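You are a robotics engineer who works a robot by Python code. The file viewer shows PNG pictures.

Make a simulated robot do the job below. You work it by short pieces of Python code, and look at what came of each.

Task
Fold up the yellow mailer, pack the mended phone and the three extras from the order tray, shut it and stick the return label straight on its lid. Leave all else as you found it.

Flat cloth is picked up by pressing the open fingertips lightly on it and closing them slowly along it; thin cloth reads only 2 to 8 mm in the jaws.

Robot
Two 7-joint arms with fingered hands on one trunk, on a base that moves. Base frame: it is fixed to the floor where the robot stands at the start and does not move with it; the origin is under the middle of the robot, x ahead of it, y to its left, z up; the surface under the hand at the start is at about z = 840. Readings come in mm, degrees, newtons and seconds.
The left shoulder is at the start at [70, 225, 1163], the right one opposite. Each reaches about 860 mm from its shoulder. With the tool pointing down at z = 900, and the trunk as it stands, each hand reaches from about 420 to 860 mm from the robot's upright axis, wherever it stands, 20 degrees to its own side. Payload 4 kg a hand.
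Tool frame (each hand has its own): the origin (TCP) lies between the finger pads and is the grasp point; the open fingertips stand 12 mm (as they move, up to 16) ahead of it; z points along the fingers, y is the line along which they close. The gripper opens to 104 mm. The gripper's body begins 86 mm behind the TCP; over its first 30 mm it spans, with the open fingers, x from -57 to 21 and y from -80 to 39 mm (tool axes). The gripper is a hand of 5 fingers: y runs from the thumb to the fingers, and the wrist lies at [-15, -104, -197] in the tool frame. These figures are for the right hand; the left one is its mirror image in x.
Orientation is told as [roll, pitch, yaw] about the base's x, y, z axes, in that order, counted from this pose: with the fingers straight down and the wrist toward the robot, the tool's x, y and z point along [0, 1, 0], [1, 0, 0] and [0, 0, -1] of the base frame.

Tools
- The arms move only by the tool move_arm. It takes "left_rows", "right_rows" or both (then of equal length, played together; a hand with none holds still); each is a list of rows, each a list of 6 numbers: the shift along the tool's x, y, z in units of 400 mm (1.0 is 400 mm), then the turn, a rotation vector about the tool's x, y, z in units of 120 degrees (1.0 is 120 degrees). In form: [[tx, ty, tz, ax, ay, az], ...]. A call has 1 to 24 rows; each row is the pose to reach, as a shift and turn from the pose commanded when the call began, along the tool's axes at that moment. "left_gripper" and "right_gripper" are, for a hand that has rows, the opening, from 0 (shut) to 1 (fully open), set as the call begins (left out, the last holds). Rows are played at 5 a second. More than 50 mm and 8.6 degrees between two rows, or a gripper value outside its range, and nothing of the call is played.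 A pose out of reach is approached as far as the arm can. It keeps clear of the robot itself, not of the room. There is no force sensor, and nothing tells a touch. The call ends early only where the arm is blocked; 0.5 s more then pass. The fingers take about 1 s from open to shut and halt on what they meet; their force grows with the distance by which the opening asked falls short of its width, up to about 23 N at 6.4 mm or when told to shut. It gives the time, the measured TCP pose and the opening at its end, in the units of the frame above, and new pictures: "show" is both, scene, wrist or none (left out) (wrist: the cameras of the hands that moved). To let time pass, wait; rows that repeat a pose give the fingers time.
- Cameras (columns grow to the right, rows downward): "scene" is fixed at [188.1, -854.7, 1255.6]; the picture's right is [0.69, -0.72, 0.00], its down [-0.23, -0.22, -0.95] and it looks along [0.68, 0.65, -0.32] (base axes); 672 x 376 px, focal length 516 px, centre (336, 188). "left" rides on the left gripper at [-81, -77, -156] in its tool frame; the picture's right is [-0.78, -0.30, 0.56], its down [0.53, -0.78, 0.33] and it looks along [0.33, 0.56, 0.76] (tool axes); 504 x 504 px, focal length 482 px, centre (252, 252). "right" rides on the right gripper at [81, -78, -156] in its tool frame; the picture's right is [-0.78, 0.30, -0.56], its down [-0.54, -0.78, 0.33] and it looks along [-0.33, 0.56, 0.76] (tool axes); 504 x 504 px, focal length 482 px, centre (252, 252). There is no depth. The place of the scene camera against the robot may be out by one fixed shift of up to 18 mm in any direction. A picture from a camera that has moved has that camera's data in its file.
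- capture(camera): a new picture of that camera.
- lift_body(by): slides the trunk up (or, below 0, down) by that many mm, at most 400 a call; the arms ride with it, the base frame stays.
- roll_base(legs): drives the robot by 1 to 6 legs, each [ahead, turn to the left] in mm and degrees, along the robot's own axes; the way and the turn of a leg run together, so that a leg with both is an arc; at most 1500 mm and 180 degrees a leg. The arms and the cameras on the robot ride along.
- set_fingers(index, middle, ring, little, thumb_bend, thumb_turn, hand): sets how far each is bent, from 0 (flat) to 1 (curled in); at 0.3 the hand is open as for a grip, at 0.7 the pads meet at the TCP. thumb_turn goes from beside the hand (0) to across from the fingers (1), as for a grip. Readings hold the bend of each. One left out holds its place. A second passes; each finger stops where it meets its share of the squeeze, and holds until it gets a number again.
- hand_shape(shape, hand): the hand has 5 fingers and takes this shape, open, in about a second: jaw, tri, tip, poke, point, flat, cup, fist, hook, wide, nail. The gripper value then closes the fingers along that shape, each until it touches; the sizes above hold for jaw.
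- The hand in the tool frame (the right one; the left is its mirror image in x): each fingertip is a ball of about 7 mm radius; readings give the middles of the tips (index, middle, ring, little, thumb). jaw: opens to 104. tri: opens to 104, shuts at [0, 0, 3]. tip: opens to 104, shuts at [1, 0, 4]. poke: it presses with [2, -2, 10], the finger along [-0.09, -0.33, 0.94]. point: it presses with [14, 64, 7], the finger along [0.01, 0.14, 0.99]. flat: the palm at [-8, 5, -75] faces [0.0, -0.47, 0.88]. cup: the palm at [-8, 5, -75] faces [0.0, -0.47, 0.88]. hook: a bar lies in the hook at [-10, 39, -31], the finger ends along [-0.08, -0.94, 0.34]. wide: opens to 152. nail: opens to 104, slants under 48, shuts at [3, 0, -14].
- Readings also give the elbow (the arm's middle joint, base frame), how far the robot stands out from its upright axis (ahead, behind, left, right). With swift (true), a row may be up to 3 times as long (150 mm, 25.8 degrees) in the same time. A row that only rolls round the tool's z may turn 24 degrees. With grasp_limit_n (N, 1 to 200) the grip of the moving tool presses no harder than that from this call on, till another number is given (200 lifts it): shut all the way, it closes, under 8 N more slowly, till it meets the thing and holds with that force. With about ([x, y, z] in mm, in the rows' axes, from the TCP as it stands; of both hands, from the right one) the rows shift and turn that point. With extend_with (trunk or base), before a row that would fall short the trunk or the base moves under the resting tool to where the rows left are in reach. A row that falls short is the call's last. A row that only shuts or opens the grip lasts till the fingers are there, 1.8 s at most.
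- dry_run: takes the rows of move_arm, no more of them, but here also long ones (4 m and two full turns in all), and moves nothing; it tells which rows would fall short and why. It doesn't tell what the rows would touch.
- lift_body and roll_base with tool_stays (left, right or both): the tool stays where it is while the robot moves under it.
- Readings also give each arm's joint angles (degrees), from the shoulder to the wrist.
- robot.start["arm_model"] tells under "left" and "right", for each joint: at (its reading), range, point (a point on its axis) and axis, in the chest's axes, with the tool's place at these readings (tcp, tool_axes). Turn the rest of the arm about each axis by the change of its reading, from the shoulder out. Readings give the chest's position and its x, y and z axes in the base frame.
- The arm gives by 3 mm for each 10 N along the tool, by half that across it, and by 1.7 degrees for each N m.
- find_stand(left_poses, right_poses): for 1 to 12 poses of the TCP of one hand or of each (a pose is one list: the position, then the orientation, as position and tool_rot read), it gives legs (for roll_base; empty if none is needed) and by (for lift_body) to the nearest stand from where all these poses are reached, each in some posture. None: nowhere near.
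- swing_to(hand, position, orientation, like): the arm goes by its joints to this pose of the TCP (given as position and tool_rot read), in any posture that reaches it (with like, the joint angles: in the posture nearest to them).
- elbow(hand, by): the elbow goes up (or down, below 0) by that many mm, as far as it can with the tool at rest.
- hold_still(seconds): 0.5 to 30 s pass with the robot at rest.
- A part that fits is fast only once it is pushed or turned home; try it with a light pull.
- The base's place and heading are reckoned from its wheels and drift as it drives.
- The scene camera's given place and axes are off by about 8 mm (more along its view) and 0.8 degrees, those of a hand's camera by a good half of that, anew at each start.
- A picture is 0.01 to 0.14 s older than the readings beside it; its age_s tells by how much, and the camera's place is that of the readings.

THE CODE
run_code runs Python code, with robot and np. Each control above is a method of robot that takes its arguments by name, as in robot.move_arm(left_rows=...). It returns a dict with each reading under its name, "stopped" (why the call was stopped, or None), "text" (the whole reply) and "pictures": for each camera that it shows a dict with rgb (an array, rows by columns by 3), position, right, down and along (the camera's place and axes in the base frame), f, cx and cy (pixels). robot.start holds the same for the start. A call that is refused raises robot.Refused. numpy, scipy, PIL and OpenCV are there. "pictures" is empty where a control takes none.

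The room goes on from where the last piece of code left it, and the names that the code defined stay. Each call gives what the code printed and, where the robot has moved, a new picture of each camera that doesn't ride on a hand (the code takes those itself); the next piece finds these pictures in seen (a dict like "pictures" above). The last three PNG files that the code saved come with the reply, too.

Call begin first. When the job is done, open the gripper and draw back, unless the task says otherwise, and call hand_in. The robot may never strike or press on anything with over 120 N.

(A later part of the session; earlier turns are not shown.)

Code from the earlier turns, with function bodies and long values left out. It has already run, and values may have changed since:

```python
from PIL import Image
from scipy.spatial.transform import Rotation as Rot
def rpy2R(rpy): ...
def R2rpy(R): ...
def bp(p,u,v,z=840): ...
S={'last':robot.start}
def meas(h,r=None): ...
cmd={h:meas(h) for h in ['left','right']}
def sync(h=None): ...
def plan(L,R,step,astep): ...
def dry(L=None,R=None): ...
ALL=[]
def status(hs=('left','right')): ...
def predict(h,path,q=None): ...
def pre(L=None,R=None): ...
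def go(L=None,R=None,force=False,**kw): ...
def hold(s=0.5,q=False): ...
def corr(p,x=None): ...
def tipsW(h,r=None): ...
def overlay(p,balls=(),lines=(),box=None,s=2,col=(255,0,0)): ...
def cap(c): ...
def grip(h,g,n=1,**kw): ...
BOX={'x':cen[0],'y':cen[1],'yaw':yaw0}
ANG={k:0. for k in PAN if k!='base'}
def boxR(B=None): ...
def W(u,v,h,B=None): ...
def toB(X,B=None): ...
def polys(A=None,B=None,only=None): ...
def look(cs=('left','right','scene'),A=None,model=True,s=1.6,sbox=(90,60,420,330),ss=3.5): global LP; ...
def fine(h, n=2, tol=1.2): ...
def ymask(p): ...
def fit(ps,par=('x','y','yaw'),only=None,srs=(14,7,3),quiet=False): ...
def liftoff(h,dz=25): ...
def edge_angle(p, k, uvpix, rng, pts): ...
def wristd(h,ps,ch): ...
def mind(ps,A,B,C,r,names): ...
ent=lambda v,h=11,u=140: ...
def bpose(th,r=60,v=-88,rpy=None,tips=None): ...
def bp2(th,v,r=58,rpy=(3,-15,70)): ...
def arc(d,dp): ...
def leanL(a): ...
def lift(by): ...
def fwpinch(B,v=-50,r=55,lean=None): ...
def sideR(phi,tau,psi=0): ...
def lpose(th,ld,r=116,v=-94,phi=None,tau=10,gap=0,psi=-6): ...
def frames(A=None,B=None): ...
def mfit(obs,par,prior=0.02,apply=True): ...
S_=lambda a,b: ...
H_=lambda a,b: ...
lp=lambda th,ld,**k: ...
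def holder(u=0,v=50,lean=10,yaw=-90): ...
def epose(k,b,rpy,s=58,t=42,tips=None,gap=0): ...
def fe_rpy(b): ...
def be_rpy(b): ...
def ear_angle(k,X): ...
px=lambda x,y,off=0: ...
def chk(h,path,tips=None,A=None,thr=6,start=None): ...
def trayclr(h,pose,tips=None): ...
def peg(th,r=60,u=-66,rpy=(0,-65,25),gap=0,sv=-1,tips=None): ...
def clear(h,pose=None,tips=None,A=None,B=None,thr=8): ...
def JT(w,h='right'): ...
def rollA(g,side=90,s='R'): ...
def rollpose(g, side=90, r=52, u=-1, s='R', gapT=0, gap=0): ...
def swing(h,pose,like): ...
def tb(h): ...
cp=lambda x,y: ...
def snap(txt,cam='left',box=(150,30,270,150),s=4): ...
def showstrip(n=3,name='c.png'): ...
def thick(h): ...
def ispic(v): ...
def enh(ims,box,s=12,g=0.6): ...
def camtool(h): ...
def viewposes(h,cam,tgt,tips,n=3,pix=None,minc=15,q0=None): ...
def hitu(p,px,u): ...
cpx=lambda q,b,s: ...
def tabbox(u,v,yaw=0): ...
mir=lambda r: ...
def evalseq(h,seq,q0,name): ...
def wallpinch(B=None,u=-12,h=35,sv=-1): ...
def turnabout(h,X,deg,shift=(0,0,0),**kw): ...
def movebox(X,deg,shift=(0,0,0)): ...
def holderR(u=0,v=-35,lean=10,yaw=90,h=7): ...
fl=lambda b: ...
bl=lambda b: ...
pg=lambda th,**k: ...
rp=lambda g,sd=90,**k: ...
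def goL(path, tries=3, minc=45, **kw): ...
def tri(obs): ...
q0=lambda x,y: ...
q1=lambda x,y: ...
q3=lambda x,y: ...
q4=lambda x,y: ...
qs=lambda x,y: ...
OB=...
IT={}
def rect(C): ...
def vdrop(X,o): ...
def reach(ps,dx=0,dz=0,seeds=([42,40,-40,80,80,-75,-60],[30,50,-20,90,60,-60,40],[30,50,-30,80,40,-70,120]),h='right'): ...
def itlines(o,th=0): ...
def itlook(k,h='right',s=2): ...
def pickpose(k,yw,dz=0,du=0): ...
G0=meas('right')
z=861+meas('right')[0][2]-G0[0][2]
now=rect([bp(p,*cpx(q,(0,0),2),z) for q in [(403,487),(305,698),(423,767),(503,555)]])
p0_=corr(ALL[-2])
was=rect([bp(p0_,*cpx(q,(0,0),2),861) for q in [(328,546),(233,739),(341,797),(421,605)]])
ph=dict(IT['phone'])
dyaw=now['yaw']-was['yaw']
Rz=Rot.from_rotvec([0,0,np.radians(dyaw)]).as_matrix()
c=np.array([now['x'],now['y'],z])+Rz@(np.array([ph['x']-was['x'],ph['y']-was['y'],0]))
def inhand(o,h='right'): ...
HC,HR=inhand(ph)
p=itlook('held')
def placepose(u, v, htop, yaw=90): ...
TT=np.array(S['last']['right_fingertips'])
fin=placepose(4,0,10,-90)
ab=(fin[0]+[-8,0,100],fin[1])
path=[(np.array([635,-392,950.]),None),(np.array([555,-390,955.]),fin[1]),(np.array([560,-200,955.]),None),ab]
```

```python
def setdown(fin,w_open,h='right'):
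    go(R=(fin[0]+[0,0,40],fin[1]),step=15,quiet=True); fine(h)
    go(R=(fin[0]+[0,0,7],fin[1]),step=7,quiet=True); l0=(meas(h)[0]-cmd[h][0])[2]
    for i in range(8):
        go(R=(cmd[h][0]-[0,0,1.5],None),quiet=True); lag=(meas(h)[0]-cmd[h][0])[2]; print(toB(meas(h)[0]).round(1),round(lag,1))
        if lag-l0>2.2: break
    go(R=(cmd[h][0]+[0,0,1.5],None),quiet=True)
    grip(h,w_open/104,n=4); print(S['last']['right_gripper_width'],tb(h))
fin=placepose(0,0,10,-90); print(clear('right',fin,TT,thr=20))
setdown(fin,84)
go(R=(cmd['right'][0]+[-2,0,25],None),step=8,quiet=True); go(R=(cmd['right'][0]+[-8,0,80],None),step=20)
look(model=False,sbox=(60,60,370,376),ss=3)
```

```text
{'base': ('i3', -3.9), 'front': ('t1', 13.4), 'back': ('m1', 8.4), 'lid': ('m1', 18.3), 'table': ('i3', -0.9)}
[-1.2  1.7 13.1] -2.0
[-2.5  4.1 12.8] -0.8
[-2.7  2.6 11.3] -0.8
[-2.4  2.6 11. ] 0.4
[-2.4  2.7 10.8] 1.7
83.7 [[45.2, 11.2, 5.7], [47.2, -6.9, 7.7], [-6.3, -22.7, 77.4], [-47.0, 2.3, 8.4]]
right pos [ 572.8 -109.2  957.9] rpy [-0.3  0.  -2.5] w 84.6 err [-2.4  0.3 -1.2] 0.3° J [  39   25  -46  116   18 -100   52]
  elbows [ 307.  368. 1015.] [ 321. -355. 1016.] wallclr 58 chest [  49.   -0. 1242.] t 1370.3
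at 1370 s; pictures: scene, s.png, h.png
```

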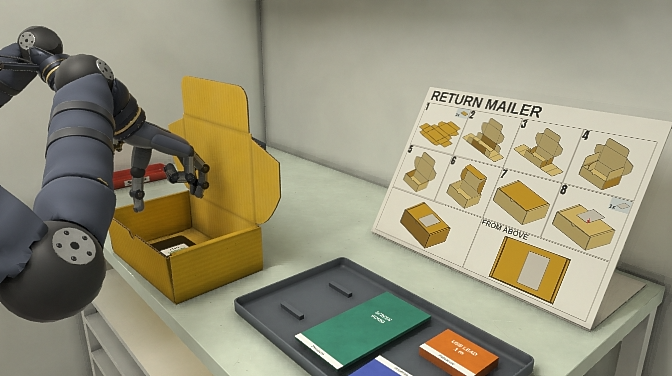

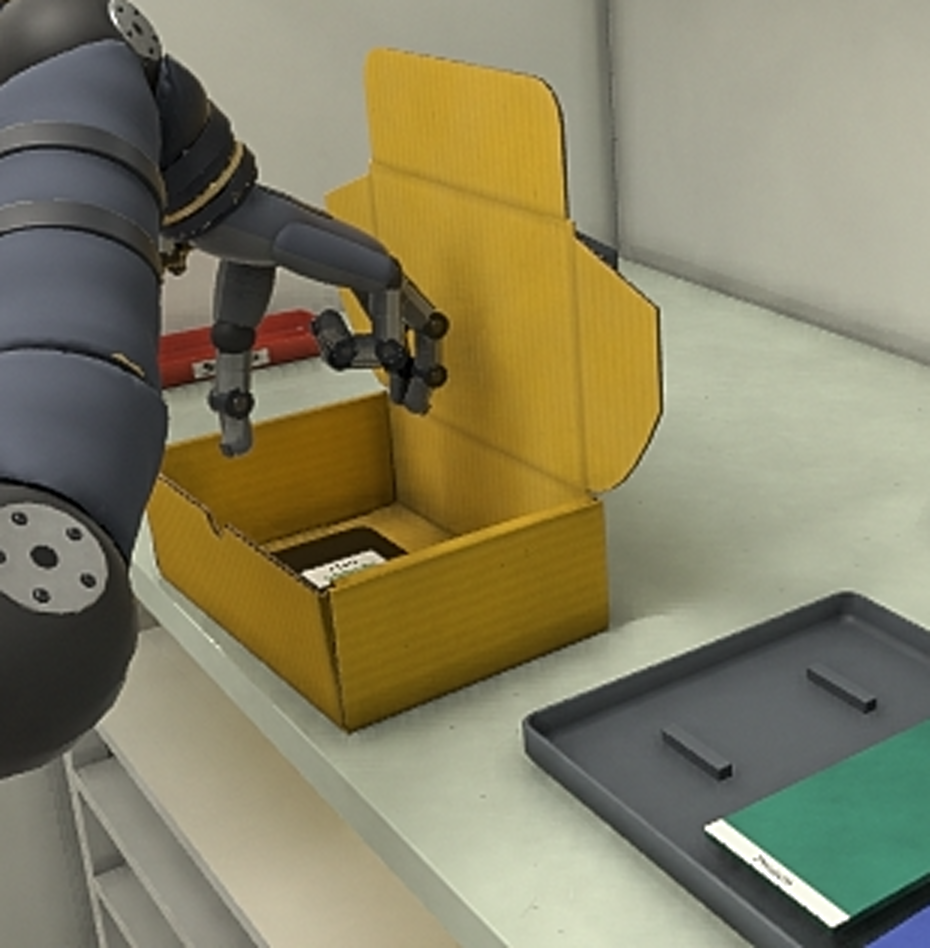

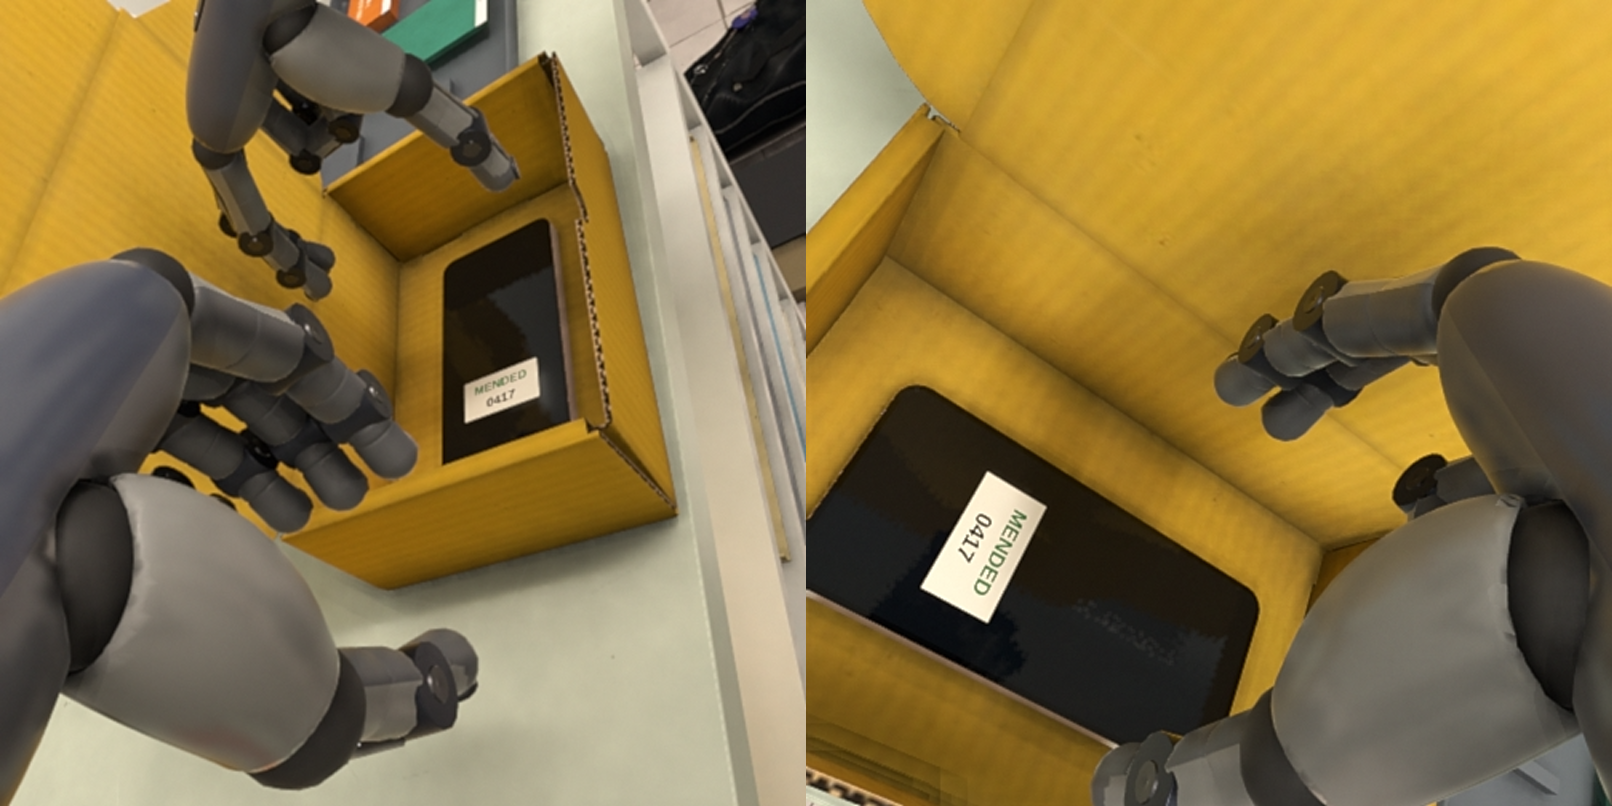

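```python
sync('right'); grip('right',94/104,n=1); TT=np.array(S['last']['right_fingertips'])
ps=pickpose('guard',-90,dz=30,du=-1)
path=[(np.array([560,-250,965.]),None),(np.array([570,-450,965.]),rpy2R([0,0,-30])),(np.array([600,-476,940.]),ps[1]),ps]
print(chk('right',path,TT,thr=25)); pre(R=path+[pickpose('guard',-90,dz=2)]); dry(R=path)
go(R=path,step=25); fine('right'); p=itlook('guard'); print(S['last']['right_fingertips'])
```

```text
{'lid': ('m2', 17.2), 'hand': (69, 'palm', 'cam'), 'wingR': ('m2', 21.3)}
pred right J [  45.   36.  -36.   64.   12. -101.  101.] maxerr 0.0 elbow [ 324. -408. 1059.] 
every row is in reach
right fingertips at the last pose, as now bent (base frame): [[640.0, -531.0, 882.0], [623.0, -530.0, 882.0], [612.0, -467.0, 942.0], [602.0, -464.0, 947.0], [642.0, -422.0, 883.0]]
right pos [ 637.1 -476.4  885.7] rpy [ -0.2   0.1 -95.7] w 94.4 err [-0.8 -0.2 -1.6] 0.3° J [  46   37  -36   66   13 -104  100]
  elbows [ 312.  371. 1012.] [ 326. -414. 1066.] wallclr 55 chest [  50.   -0. 1242.] t 1377.5
[[9.2, 54.1, 4.5], [-7.9, 53.8, 3.7], [-25.2, -6.9, -55.9], [-36.0, -8.9, -61.0], [0.2, -54.6, 2.6]]
at 1379 s; pictures: scene, h.png
```

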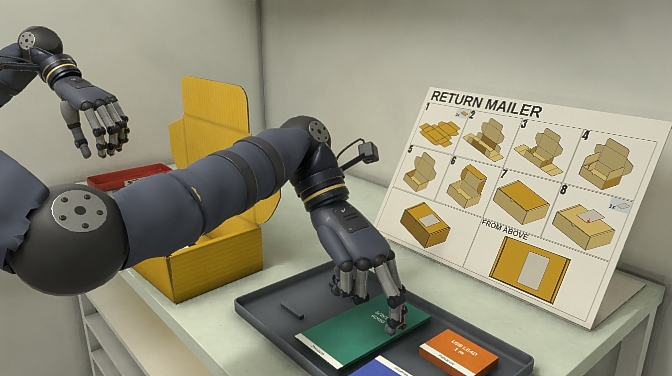

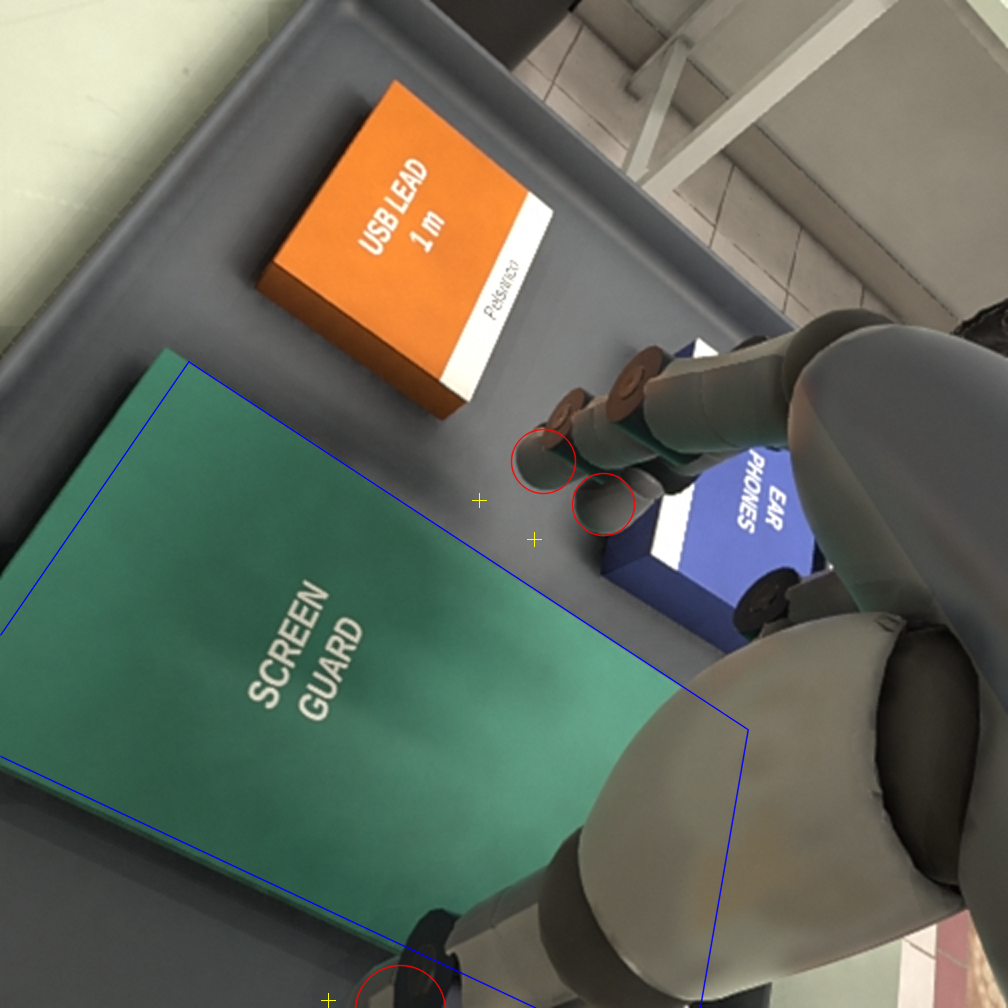

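```python
q5=lambda x,y,p=p:(p,cpx((x,y),(0,0),2))
OB['usb'][0].append(q5(466,404)); OB['usb'][1].append(q5(554,212)); OB['usb'][2].append(q5(396,80)); OB['usb'][3].append(q5(273,259)); OB['guard'][2].append(q5(166,348)); OB['ear'][3].append(q5(648,556)); OB['ear'][2].append(q5(697,339))
for k in ('usb','ear','guard'):
    R_=[tri(o) for o in OB[k]]; print(k,[(r[0].round(1).tolist(),round(float(r[1]),1)) for r in R_])
IT['guard']['x']+=2.5
ps=pickpose('guard',-90,dz=5,du=-1)
go(R=ps,step=8,quiet=True); fine('right'); l0=(meas('right')[0]-cmd['right'][0])[2]
for i in range(10):
    go(R=(cmd['right'][0]-[0,0,1.5],None),quiet=True); lag=(meas('right')[0]-cmd['right'][0])[2]; print(tipsW('right')[[0,1,4],2].round(1),meas('right')[0][2],round(lag,1))
    if lag-l0>2.2: break
zf=meas('right')[0][2]
```

```text
usb [([652.0, -553.6, 855.8], 3.9), ([644.6, -630.3, 856.7], 3.3), ([699.8, -634.7, 857.6], 5.3), ([707.3, -559.5, 856.5], 6.5)]
ear [([539.4, -534.3, 863.6], 0.6), ([535.5, -609.9, 863.2], 0.9), ([591.3, -613.5, 864.0], 3.1), ([594.8, -536.4, 864.0], 3.7)]
guard [([558.2, -426.3, 856.7], 1.7), ([550.3, -510.0, 856.4], 1.9), ([717.9, -525.2, 855.7], 7.7), ([723.6, -443.2, 858.7], 1.2)]
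[857.4 858.2 859.1] 861.8 1.0
[855.7 856.5 857.4] 860.1 0.8
[854.3 855.1 856. ] 858.7 0.9
[852.1 852.9 853.8] 856.5 0.2
[852.7 852.9 854.2] 857.0 2.2
at 1382 s; pictures: scene
```

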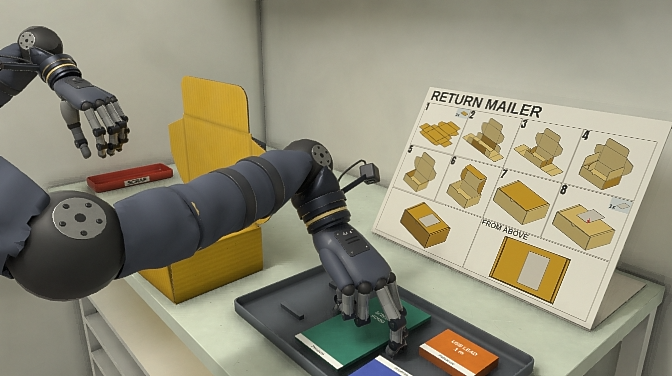

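```python
go(R=(cmd['right'][0]+[0,0,4],None),quiet=True); print(tipsW('right')[[0,1,4],2].round(1))
grip('right',0,n=6,grasp_limit_n=14); hold(0.5,True); print(S['last']['right_gripper_width'],S['last']['right_fingertips'],tipsW('right')[[0,1,4]].round(1))
G0=meas('right'); pg0=cap('right')
go(R=(cmd['right'][0]+[0,0,28],None),step=5); print(S['last']['right_gripper_width'])
o=dict(IT['guard']); d=meas('right')[0]-G0[0]; o.update(x=o['x']+d[0],y=o['y']+d[1],z=o['z']+d[2]); IT['held']=o
p=itlook('held'); look(('scene',),model=False,sbox=(230,200,500,376),ss=4)
```

```text
[854.4 854.6 855.9]
79.6 [[8.8, 44.9, 4.3], [-9.0, 45.7, 3.9], [-24.9, -4.9, -65.7], [-37.4, -6.6, -70.1], [0.3, -48.7, 2.6]] [[ 643.4 -522.8  854.5]
 [ 625.6 -521.8  854.8]
 [ 644.2 -428.8  856. ]]
right pos [ 642.4 -477.   886.6] rpy [  0.3  -0.1 -95.6] w 80.1 err [ 2.  -0.8 -0.2] 0.3° J [  47   37  -37   65   13 -104  100]
  elbows [ 310.  367. 1012.] [ 331. -414. 1068.] wallclr 59 chest [  50.    0. 1242.] t 1386.9
80.1
at 1387 s; pictures: scene, h.png, s.png
```

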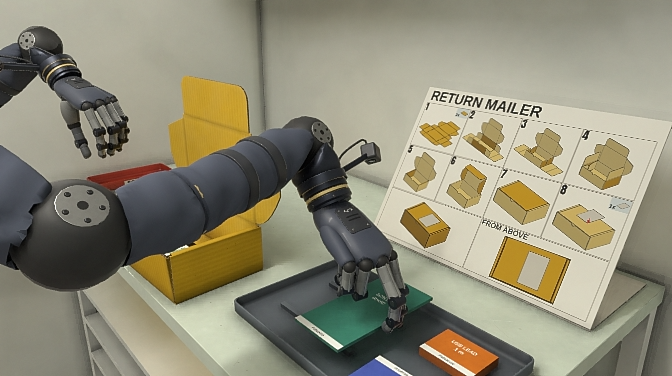

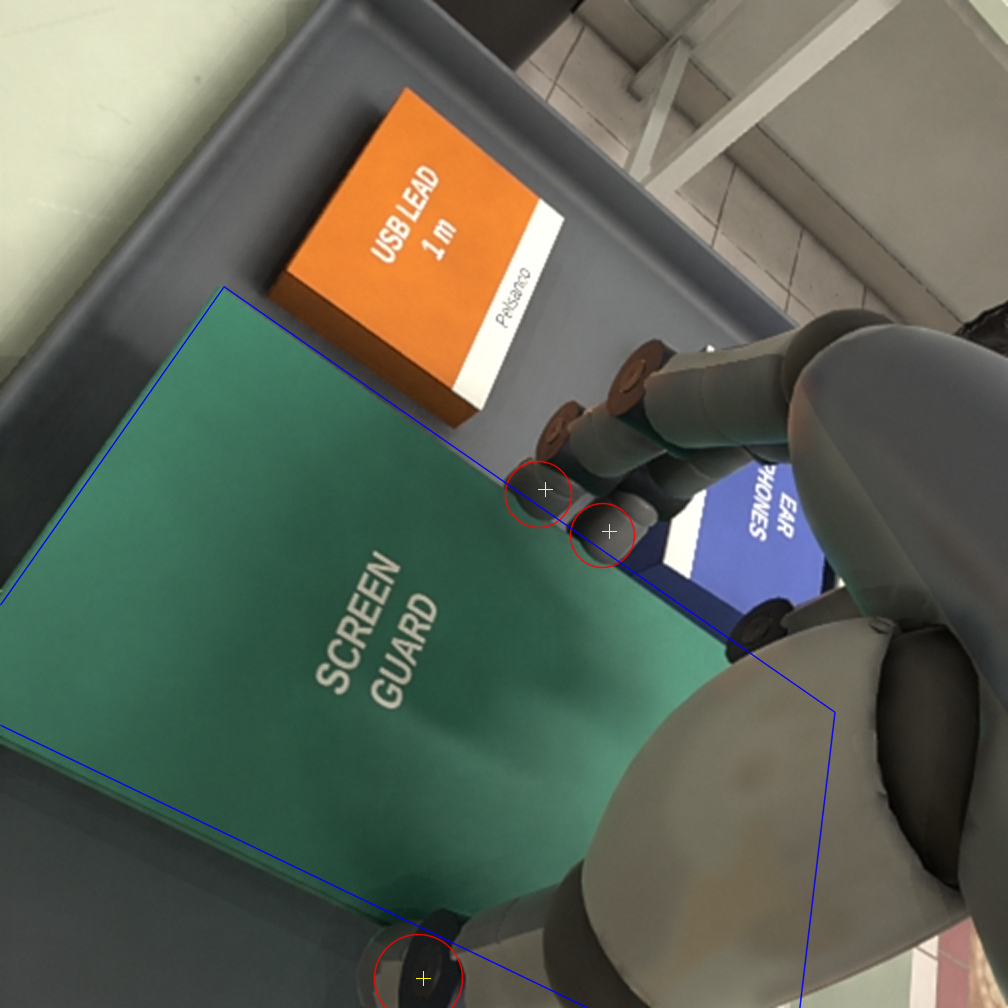

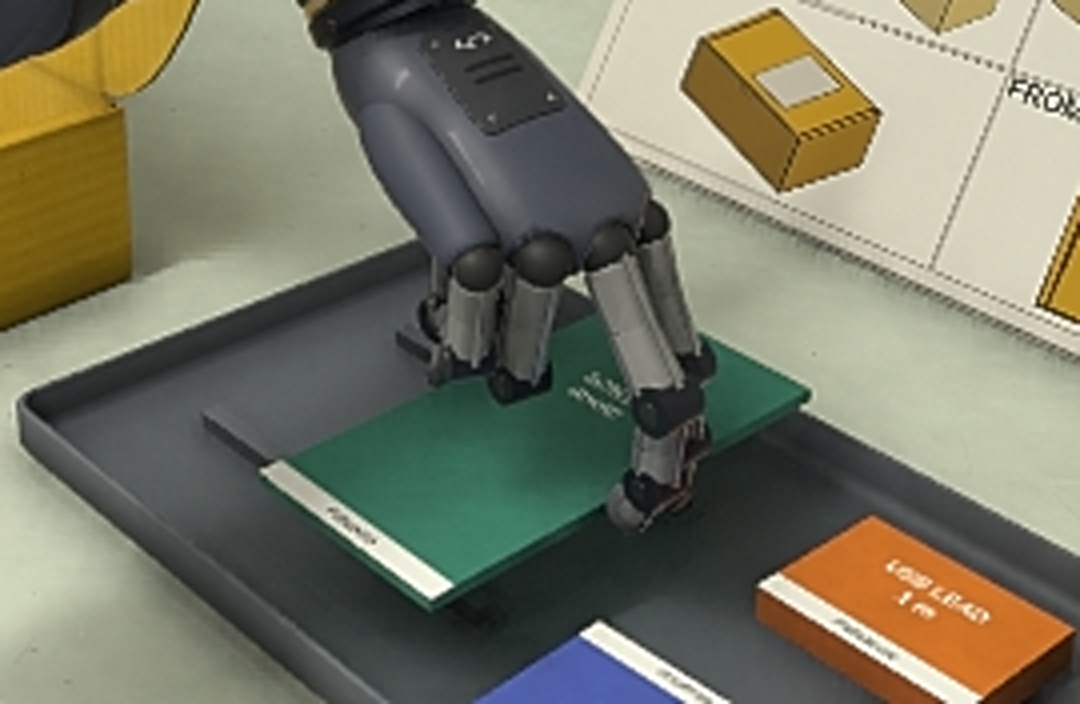

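```python
IT['held']['y']+=1.5; IT['held']['x']+=1
HC,HR=inhand(IT['held']); print(HC.round(1))
TT=np.array(S['last']['right_fingertips']); TO=TT.copy(); TO[:2,1]+=5; TO[4,1]-=5
for u in (-3,0,3): print(u,clear('right',placepose(u,0,15.5,90),TO,thr=20))
fin=placepose(0,0,15.5,90); print(R2rpy(fin[1]))
ab=(fin[0]+[-6,0,95],fin[1])
path=[(np.array([610,-476,950.]),None),(np.array([560,-440,960.]),rpy2R([0,0,-25])),(np.array([555,-330,960.]),fin[1]),(np.array([560,-200,958.]),None),ab]
print(chk('right',path,TT,thr=25)); pre(R=path+[fin])
go(R=path,step=18,astep=5); fine('right'); print(S['last']['right_gripper_width'])
look(); fit(list(LP.values()),par=('x','y','yaw')); look(sbox=(60,60,370,376),ss=3)
```

```text
[ 1.1 -2.7  1.4]
-3 {'base': ('i3', 4.6), 'front': ('t2', 4.9), 'back': ('m1', 5.6), 'lid': ('m1', 11.2), 'table': ('i3', 7.6)}
0 {'base': ('i3', 4.6), 'front': ('t2', 7.9), 'back': ('m1', 2.6), 'lid': ('m1', 9.1), 'table': ('i3', 7.6)}
3 {'base': ('i3', 4.6), 'front': ('t2', 10.9), 'back': ('m1', -0.4), 'lid': ('m1', 7.2), 'table': ('i3', 7.6)}
[ 0.          0.         -2.85939348]
{'hand': (64, 'i1', 'cam'), 'lid': ('m1', 10.0)}
pred right J [ 36.  29. -55. 105.  15. -82.  59.] maxerr 0.0 elbow [ 302. -372. 1009.] 
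right pos [ 579.8 -115.5  955.9] rpy [-0.3 -0.3 -2.9] w 79.0 err [-1.9 -1.9  0.5] 0.4° J [ 43  29 -51 115  22 -96  57]
  elbows [ 311.  372. 1016.] [ 328. -373. 1037.] wallclr 54 chest [  49.    0. 1242.] t 1395.8
79.8
fit {'x': 585.2, 'y': -112.3, 'yaw': -2.8} n [193, 15, 285] med 0.49
at 1397 s; pictures: scene, s.png, h.png
```

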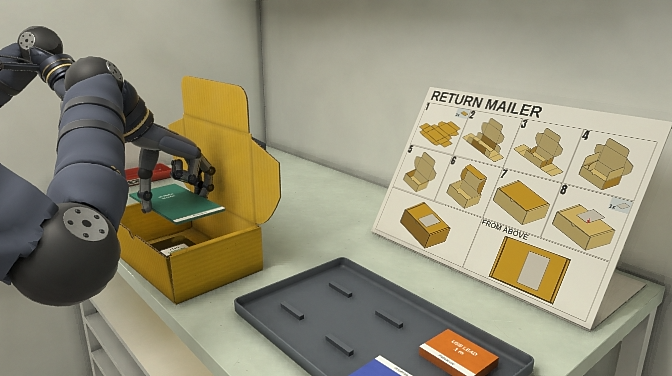

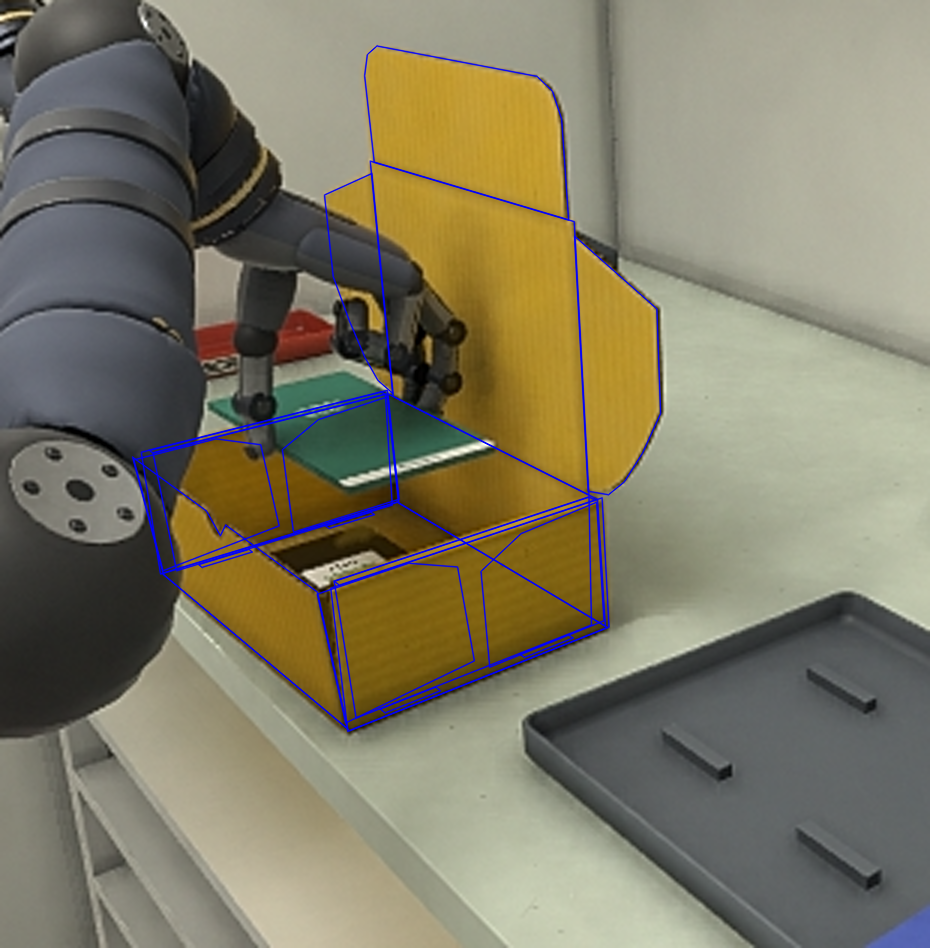

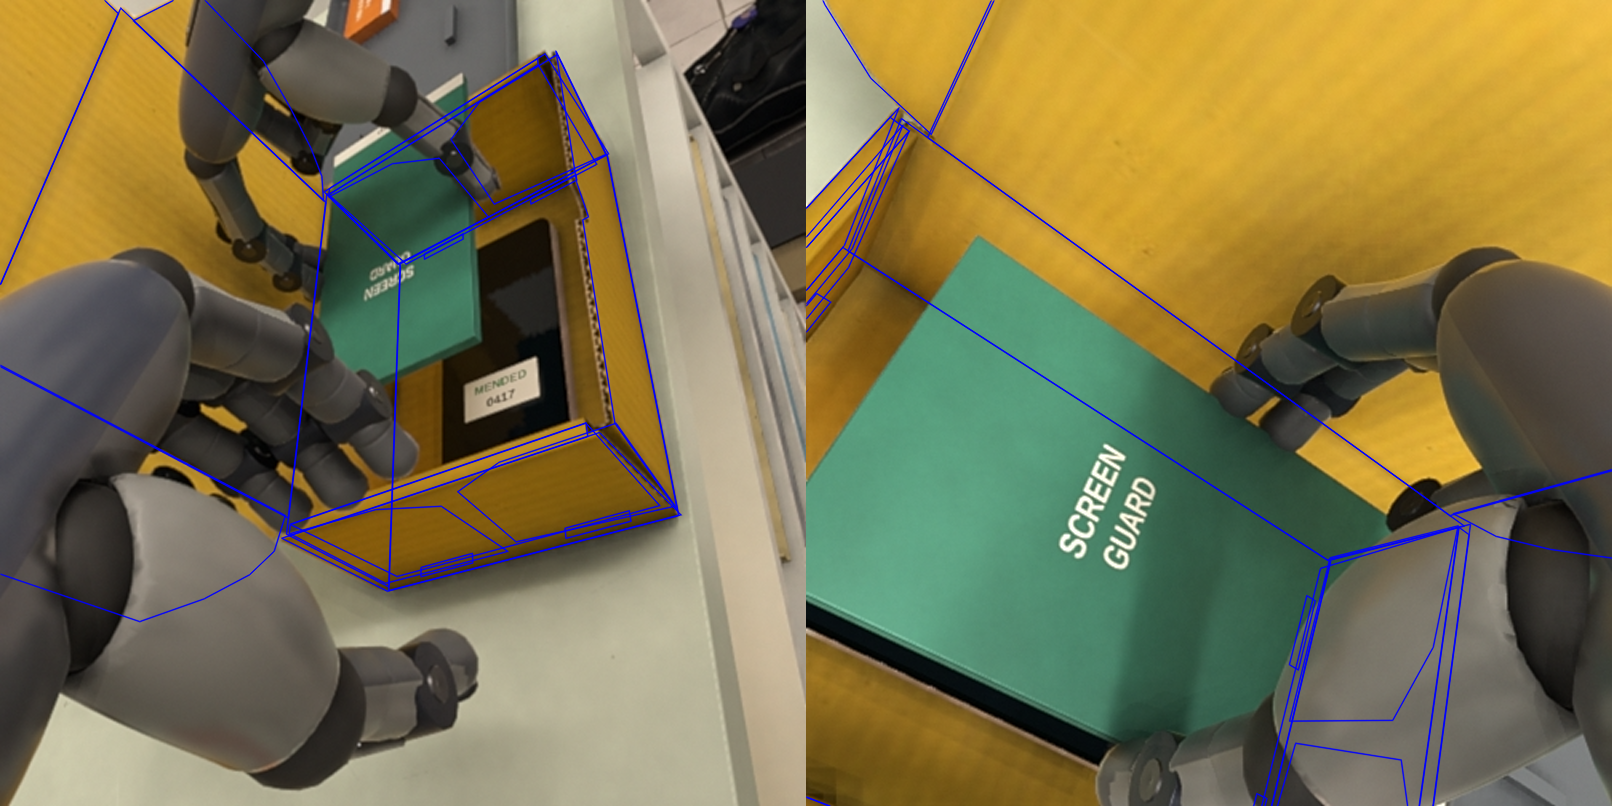

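```python
def setdown(fin,w_open,h='right',n=6):
    go(R=(fin[0]+[0,0,40],fin[1]),step=15,quiet=True); fine(h)
    go(R=(fin[0]+[0,0,7],fin[1]),step=7,quiet=True); l0=(meas(h)[0]-cmd[h][0])[2]
    for i in range(n):
        go(R=(cmd[h][0]-[0,0,1.5],None),quiet=True); lag=(meas(h)[0]-cmd[h][0])[2]; print(toB(meas(h)[0]).round(1),round(lag,1))
        if lag-l0>2.0 and lag>1: break
    go(R=(cmd[h][0]+[0,0,1],None),quiet=True)
    grip(h,w_open/104,n=4); print(S['last']['right_gripper_width'],tb(h))
fin=placepose(-1,0,15.5,90)
setdown(fin,92)
go(R=(cmd['right'][0]+[0,0,25],None),step=8,quiet=True); go(R=(cmd['right'][0]+[-6,0,72],None),step=20)
look(('left','right'),model=False)
```

```text
[ 2.2 -0.4 22.2] -0.2
[ 3.2 -1.4 20.9] 0.0
[ 4.2 -2.1 19.4] 0.0
[ 4.1 -2.1 17.6] -0.3
[ 4.  -1.5 15.2] -1.2
[ 3.8 -1.1 14.9] 0.0
92.7 [[56.2, 8.0, 11.3], [56.5, -9.8, 10.7], [-3.2, -25.4, 70.9], [-49.9, -1.2, 11.8]]
right pos [ 585.  -113.9  956.3] rpy [ 0.  -0.2 -2.8] w 92.7 err [ 4.2 -0.5 -0.1] 0.2° J [ 44  29 -51 114  22 -96  57]
  elbows [ 310.  367. 1012.] [ 331. -373. 1038.] wallclr 59 chest [ 5.000e+01 -1.000e+00  1.241e+03] t 1408.0
at 1408 s; pictures: scene, h.png
```

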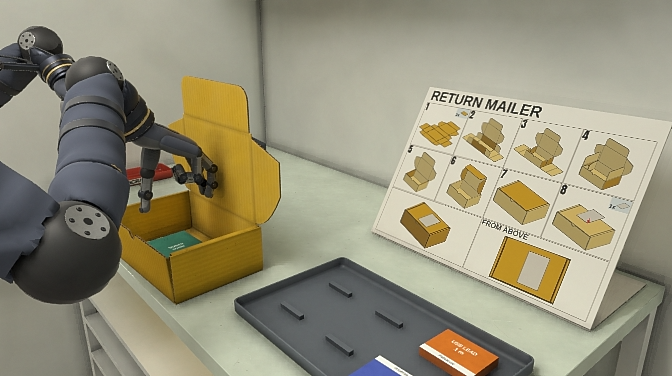

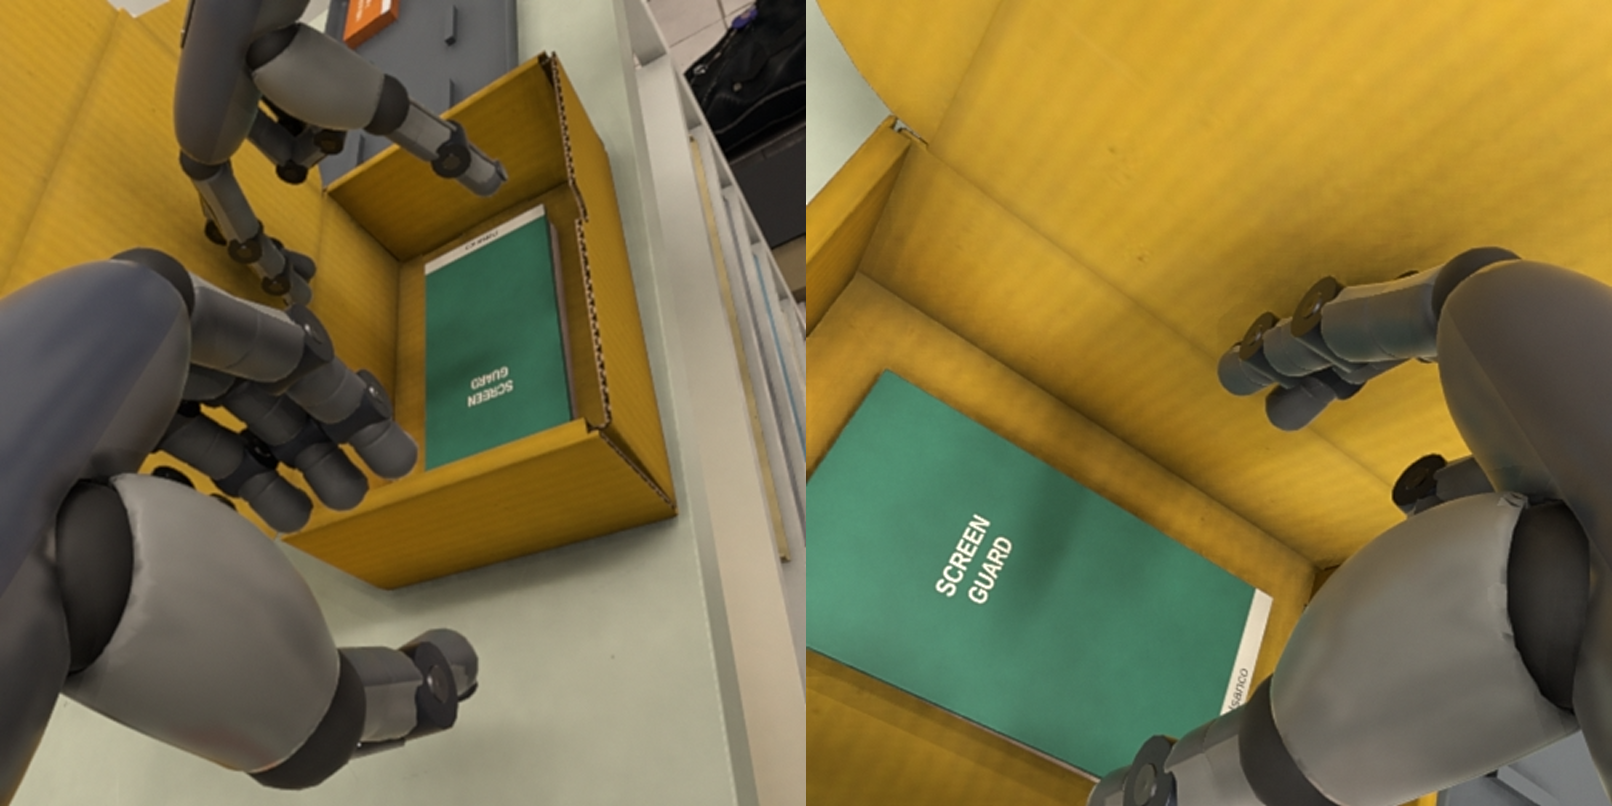

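```python
import inspect
print(IT)
print(BOX,ANG)
status()
```

```text
{'guard': {'x': np.float64(639.4392064786321), 'y': np.float64(-476.1186841343161), 'z': np.float64(857.3040708475385), 'yaw': np.float64(-5.49404547664567), 'lu': np.float64(166.15538942032757), 'lv': np.float64(83.12940538466178)}, 'ear': {'x': np.float64(564.7431540847396), 'y': np.float64(-573.4124173348787), 'z': np.float64(864.3071196265948), 'yaw': np.float64(-2.580362132841557), 'lu': np.float64(54.71840829932226), 'lv': np.float64(76.09658352139506)}, 'usb': {'x': np.float64(674.0564907810607), 'y': np.float64(-593.9251988054673), 'z': np.float64(857.7637216841674), 'yaw': np.float64(-5.457357996720897), 'lu': np.float64(53.64199424853437), 'lv': np.float64(75.48012421375104)}, 'sticker': {'x': np.float64(617.1380045231692), 'y': np.float64(-371.96609394505657), 'z': np.float64(861.2155486836518), 'yaw': np.float64(-4.545808269584436), 'lu': np.float64(22.90203919811278), 'lv': np.float64(44.563072880298506)}, 'phone': {'x': 645.8, 'y': -375.7, 'z': 861.0, 'yaw': -5.5, 'lu': 161, 'lv': 73.5}, 'held': {'x': np.float64(643.739206478632), 'y': np.float64(-474.4186841343161), 'z': np.float64(885.2040708475384), 'yaw': np.float64(-5.49404547664567), 'lu': np.float64(166.15538942032757), 'lv': np.float64(83.12940538466178)}}
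{'x': np.float64(585.188794885444), 'y': np.float64(-112.27548116061186), 'yaw': np.float64(-2.8040520026933793)} {'front': 85, 'back': 90.5, 'lid': np.float64(-0.6612361278717652), 'tuck': 1, 'feL': 90, 'beL': 90, 'sideL': 90, 'spL': 90.0, 'inL': 90.0, 'wingL': 0.0, 'feR': 90, 'beR': 90, 'sideR': 90, 'spR': 90.0, 'inR': 90.0, 'wingR': 0, 'tilt': 0, 'roll': 0, 'dz': 0}
left pos [ 536.8   78.4 1006.1] rpy [  0.2 -10.2 -77.2] w 38.7 err [-1.4 -0.5  2. ] 0.1° J [ 36  27 -25 109  73 -86 -30]
right pos [ 585.  -113.9  956.3] rpy [ 0.  -0.2 -2.8] w 92.7 err [ 4.2 -0.5 -0.1] 0.2° J [ 44  29 -51 114  22 -96  57]
  elbows [ 310.  367. 1012.] [ 331. -373. 1038.] wallclr 59 chest [ 5.000e+01 -1.000e+00  1.241e+03] t 1408.0
at 1408 s; pictures: none, as the robot has not moved
```

```python
look(model=False)
```

```text
at 1408 s; pictures: s.png, h.png
```

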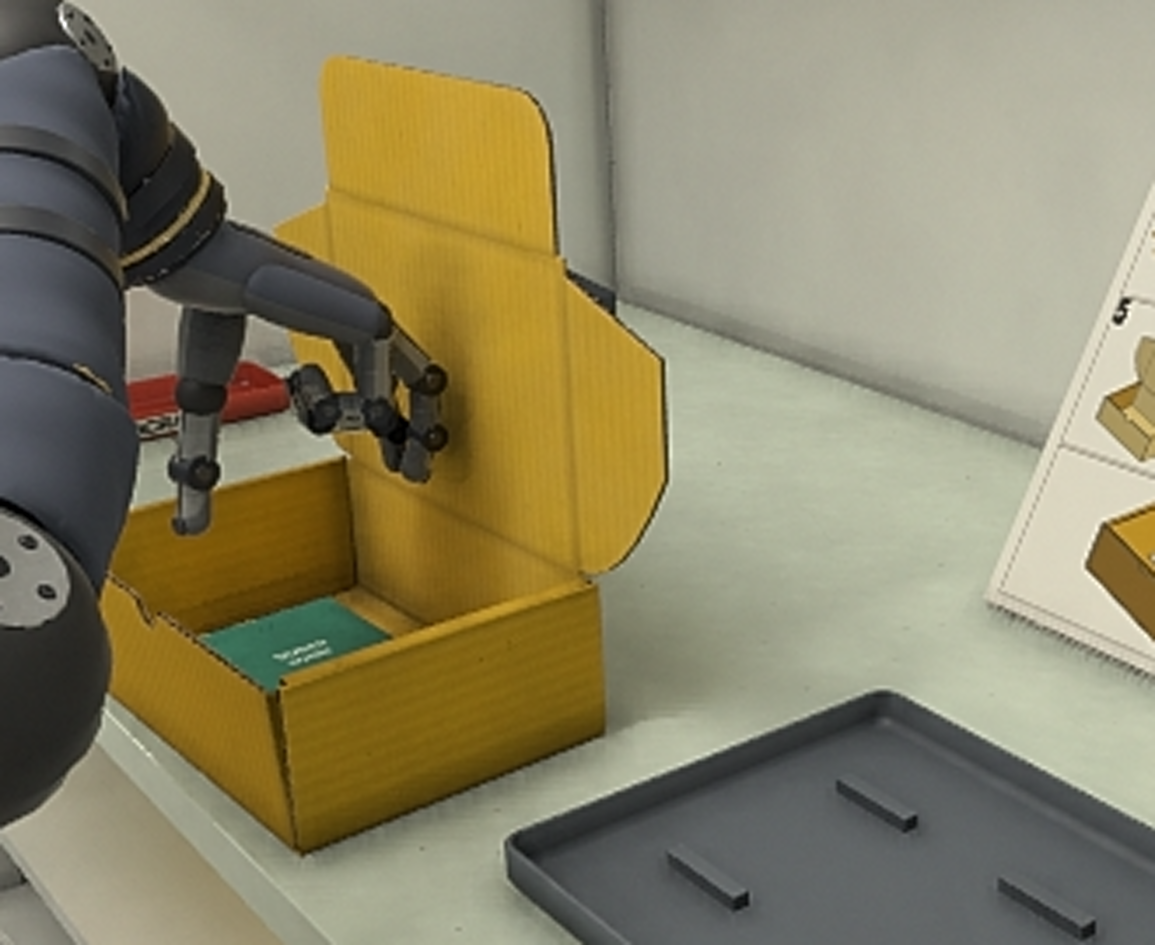

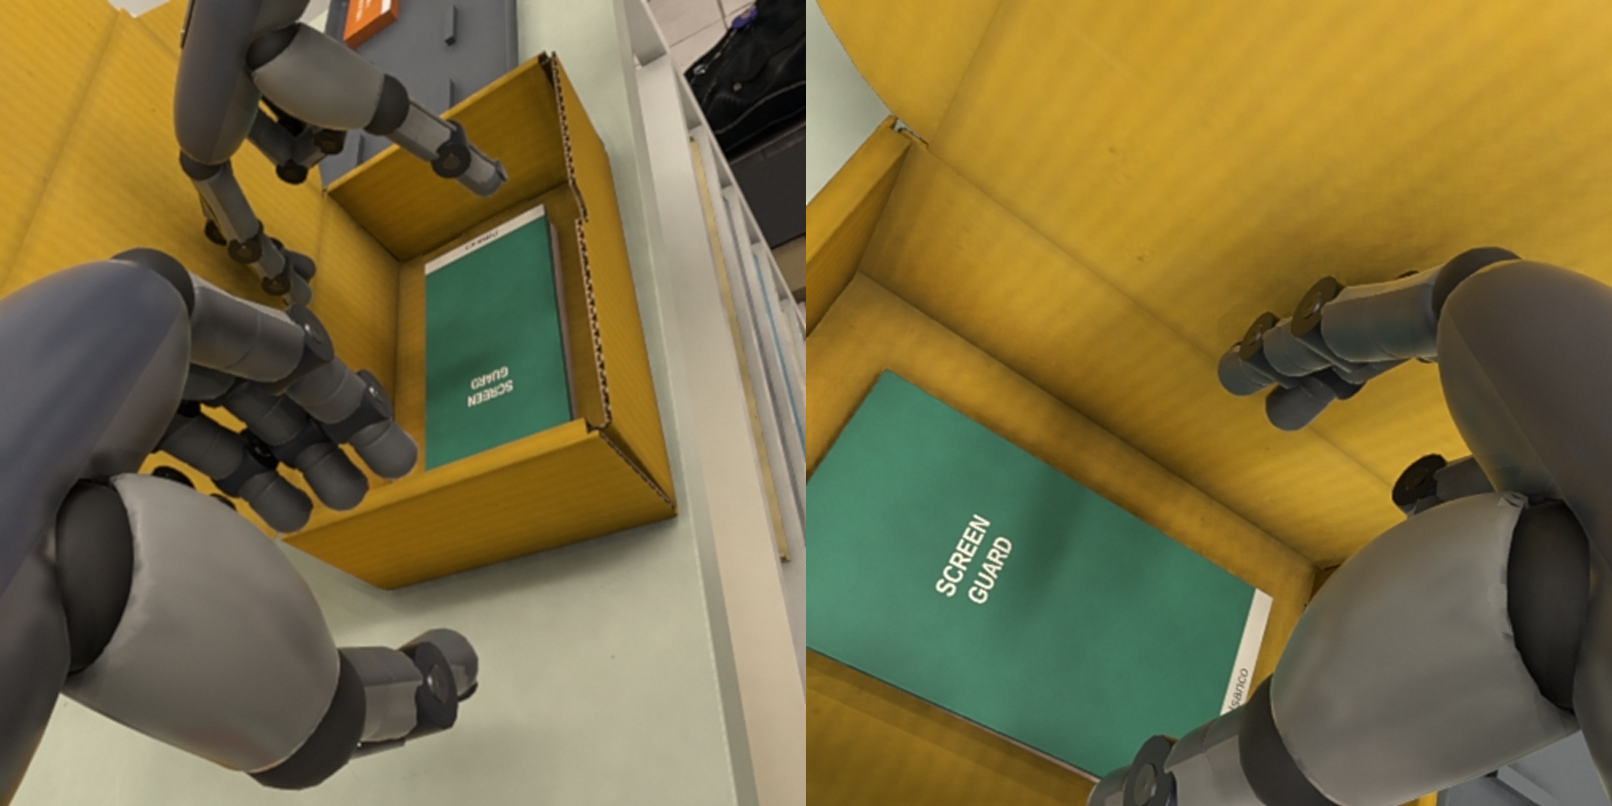

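```python
R0=rpy2R([0,0,-2.8])
pk=pickpose('ear',-90,dz=70)
path=[(np.array([560,-200,958.]),R0),(np.array([555,-330,960.]),R0),(np.array([560,-440,960.]),rpy2R([0,0,-45])),pk]
print(chk('right',path))
rows=plan(None,path+[pickpose('ear',-90,dz=-10)],35,7)['right']
for q,e,el,wr in predict('right',rows)[::3]: print(q.round(),round(e,1),el.round())
print(dry.__doc__); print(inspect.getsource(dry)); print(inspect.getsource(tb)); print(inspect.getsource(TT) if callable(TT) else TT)
```

```text
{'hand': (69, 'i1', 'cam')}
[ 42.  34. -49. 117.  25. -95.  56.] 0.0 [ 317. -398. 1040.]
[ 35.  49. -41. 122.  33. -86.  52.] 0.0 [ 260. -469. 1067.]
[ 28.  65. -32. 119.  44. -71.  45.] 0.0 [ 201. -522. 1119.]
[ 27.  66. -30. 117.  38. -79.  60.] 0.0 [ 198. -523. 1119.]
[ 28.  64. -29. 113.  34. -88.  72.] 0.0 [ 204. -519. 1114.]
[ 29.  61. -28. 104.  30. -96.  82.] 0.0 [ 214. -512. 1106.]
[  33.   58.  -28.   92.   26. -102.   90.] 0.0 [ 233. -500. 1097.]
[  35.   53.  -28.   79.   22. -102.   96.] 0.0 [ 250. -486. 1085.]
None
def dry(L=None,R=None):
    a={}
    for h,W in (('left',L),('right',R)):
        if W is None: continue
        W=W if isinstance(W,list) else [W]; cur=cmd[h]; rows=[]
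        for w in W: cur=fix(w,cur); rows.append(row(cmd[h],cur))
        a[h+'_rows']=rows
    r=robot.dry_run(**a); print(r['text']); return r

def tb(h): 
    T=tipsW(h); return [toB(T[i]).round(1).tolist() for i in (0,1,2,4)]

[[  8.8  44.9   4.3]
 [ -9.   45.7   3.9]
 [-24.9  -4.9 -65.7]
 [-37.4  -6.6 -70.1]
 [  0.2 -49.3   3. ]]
at 1408 s; pictures: none, as the robot has not moved
```

```python
print([j['range'] for j in robot.start['arm_model']['right']['joints']] if 'joints' in robot.start['arm_model']['right'] else robot.start['arm_model']['right'].keys())
r=dry(R=path+[pickpose('ear',-90,dz=-10)])
```

```text
dict_keys(['at', 'range', 'point', 'axis', 'slides', 'tcp', 'tool_axes'])
every row is in reach
right fingertips at the last pose, as now bent (base frame): [[570.0, -628.0, 851.0], [552.0, -626.0, 851.0], [541.0, -565.0, 911.0], [530.0, -563.0, 917.0], [571.0, -521.0, 852.0]]
at 1408 s; pictures: scene
```

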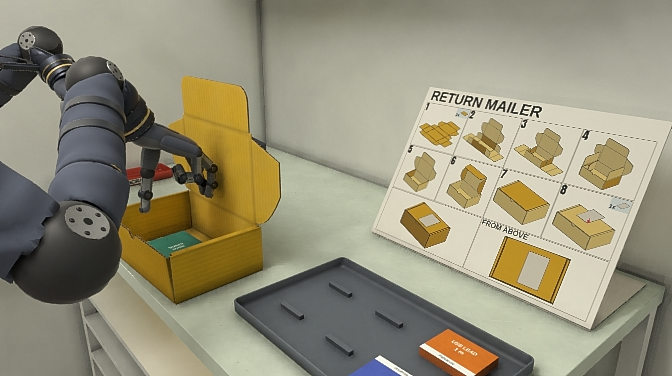

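```python
print(robot.start['arm_model']['right']['range'])
go(R=path,gr=100/104); fine('right'); status(['right']); pe1=itlook('ear')
```

```text
[[-66.0, 170.0], [-23.0, 147.0], [-147.0, 147.0], [2.0, 144.0], [-164.0, 164.0], [-115.0, 115.0], [-172.0, 172.0]]
right pos [ 565.5 -574.4  936. ] rpy [  0.2  -0.1 -95.2] w 97.6 err [ 0.8 -1.   1.7] 2.6° J [  37   54  -27   80   22 -104   94]
  elbows [ 311.  369. 1014.] [ 254. -488. 1091.] wallclr 57 chest [ 5.000e+01 -1.000e+00  1.242e+03] t 1412.8
right pos [ 565.5 -573.6  934.7] rpy [  0.1   0.  -92.8] w 97.6 err [ 0.8 -0.2  0.4] 0.2° J [  36   55  -27   81   22 -103   93]
  elbows [ 311.  369. 1014.] [ 246. -491. 1097.] wallclr 57 chest [ 4.900e+01 -1.000e+00  1.242e+03] t 1413.4
at 1413 s; pictures: scene, h.png
```

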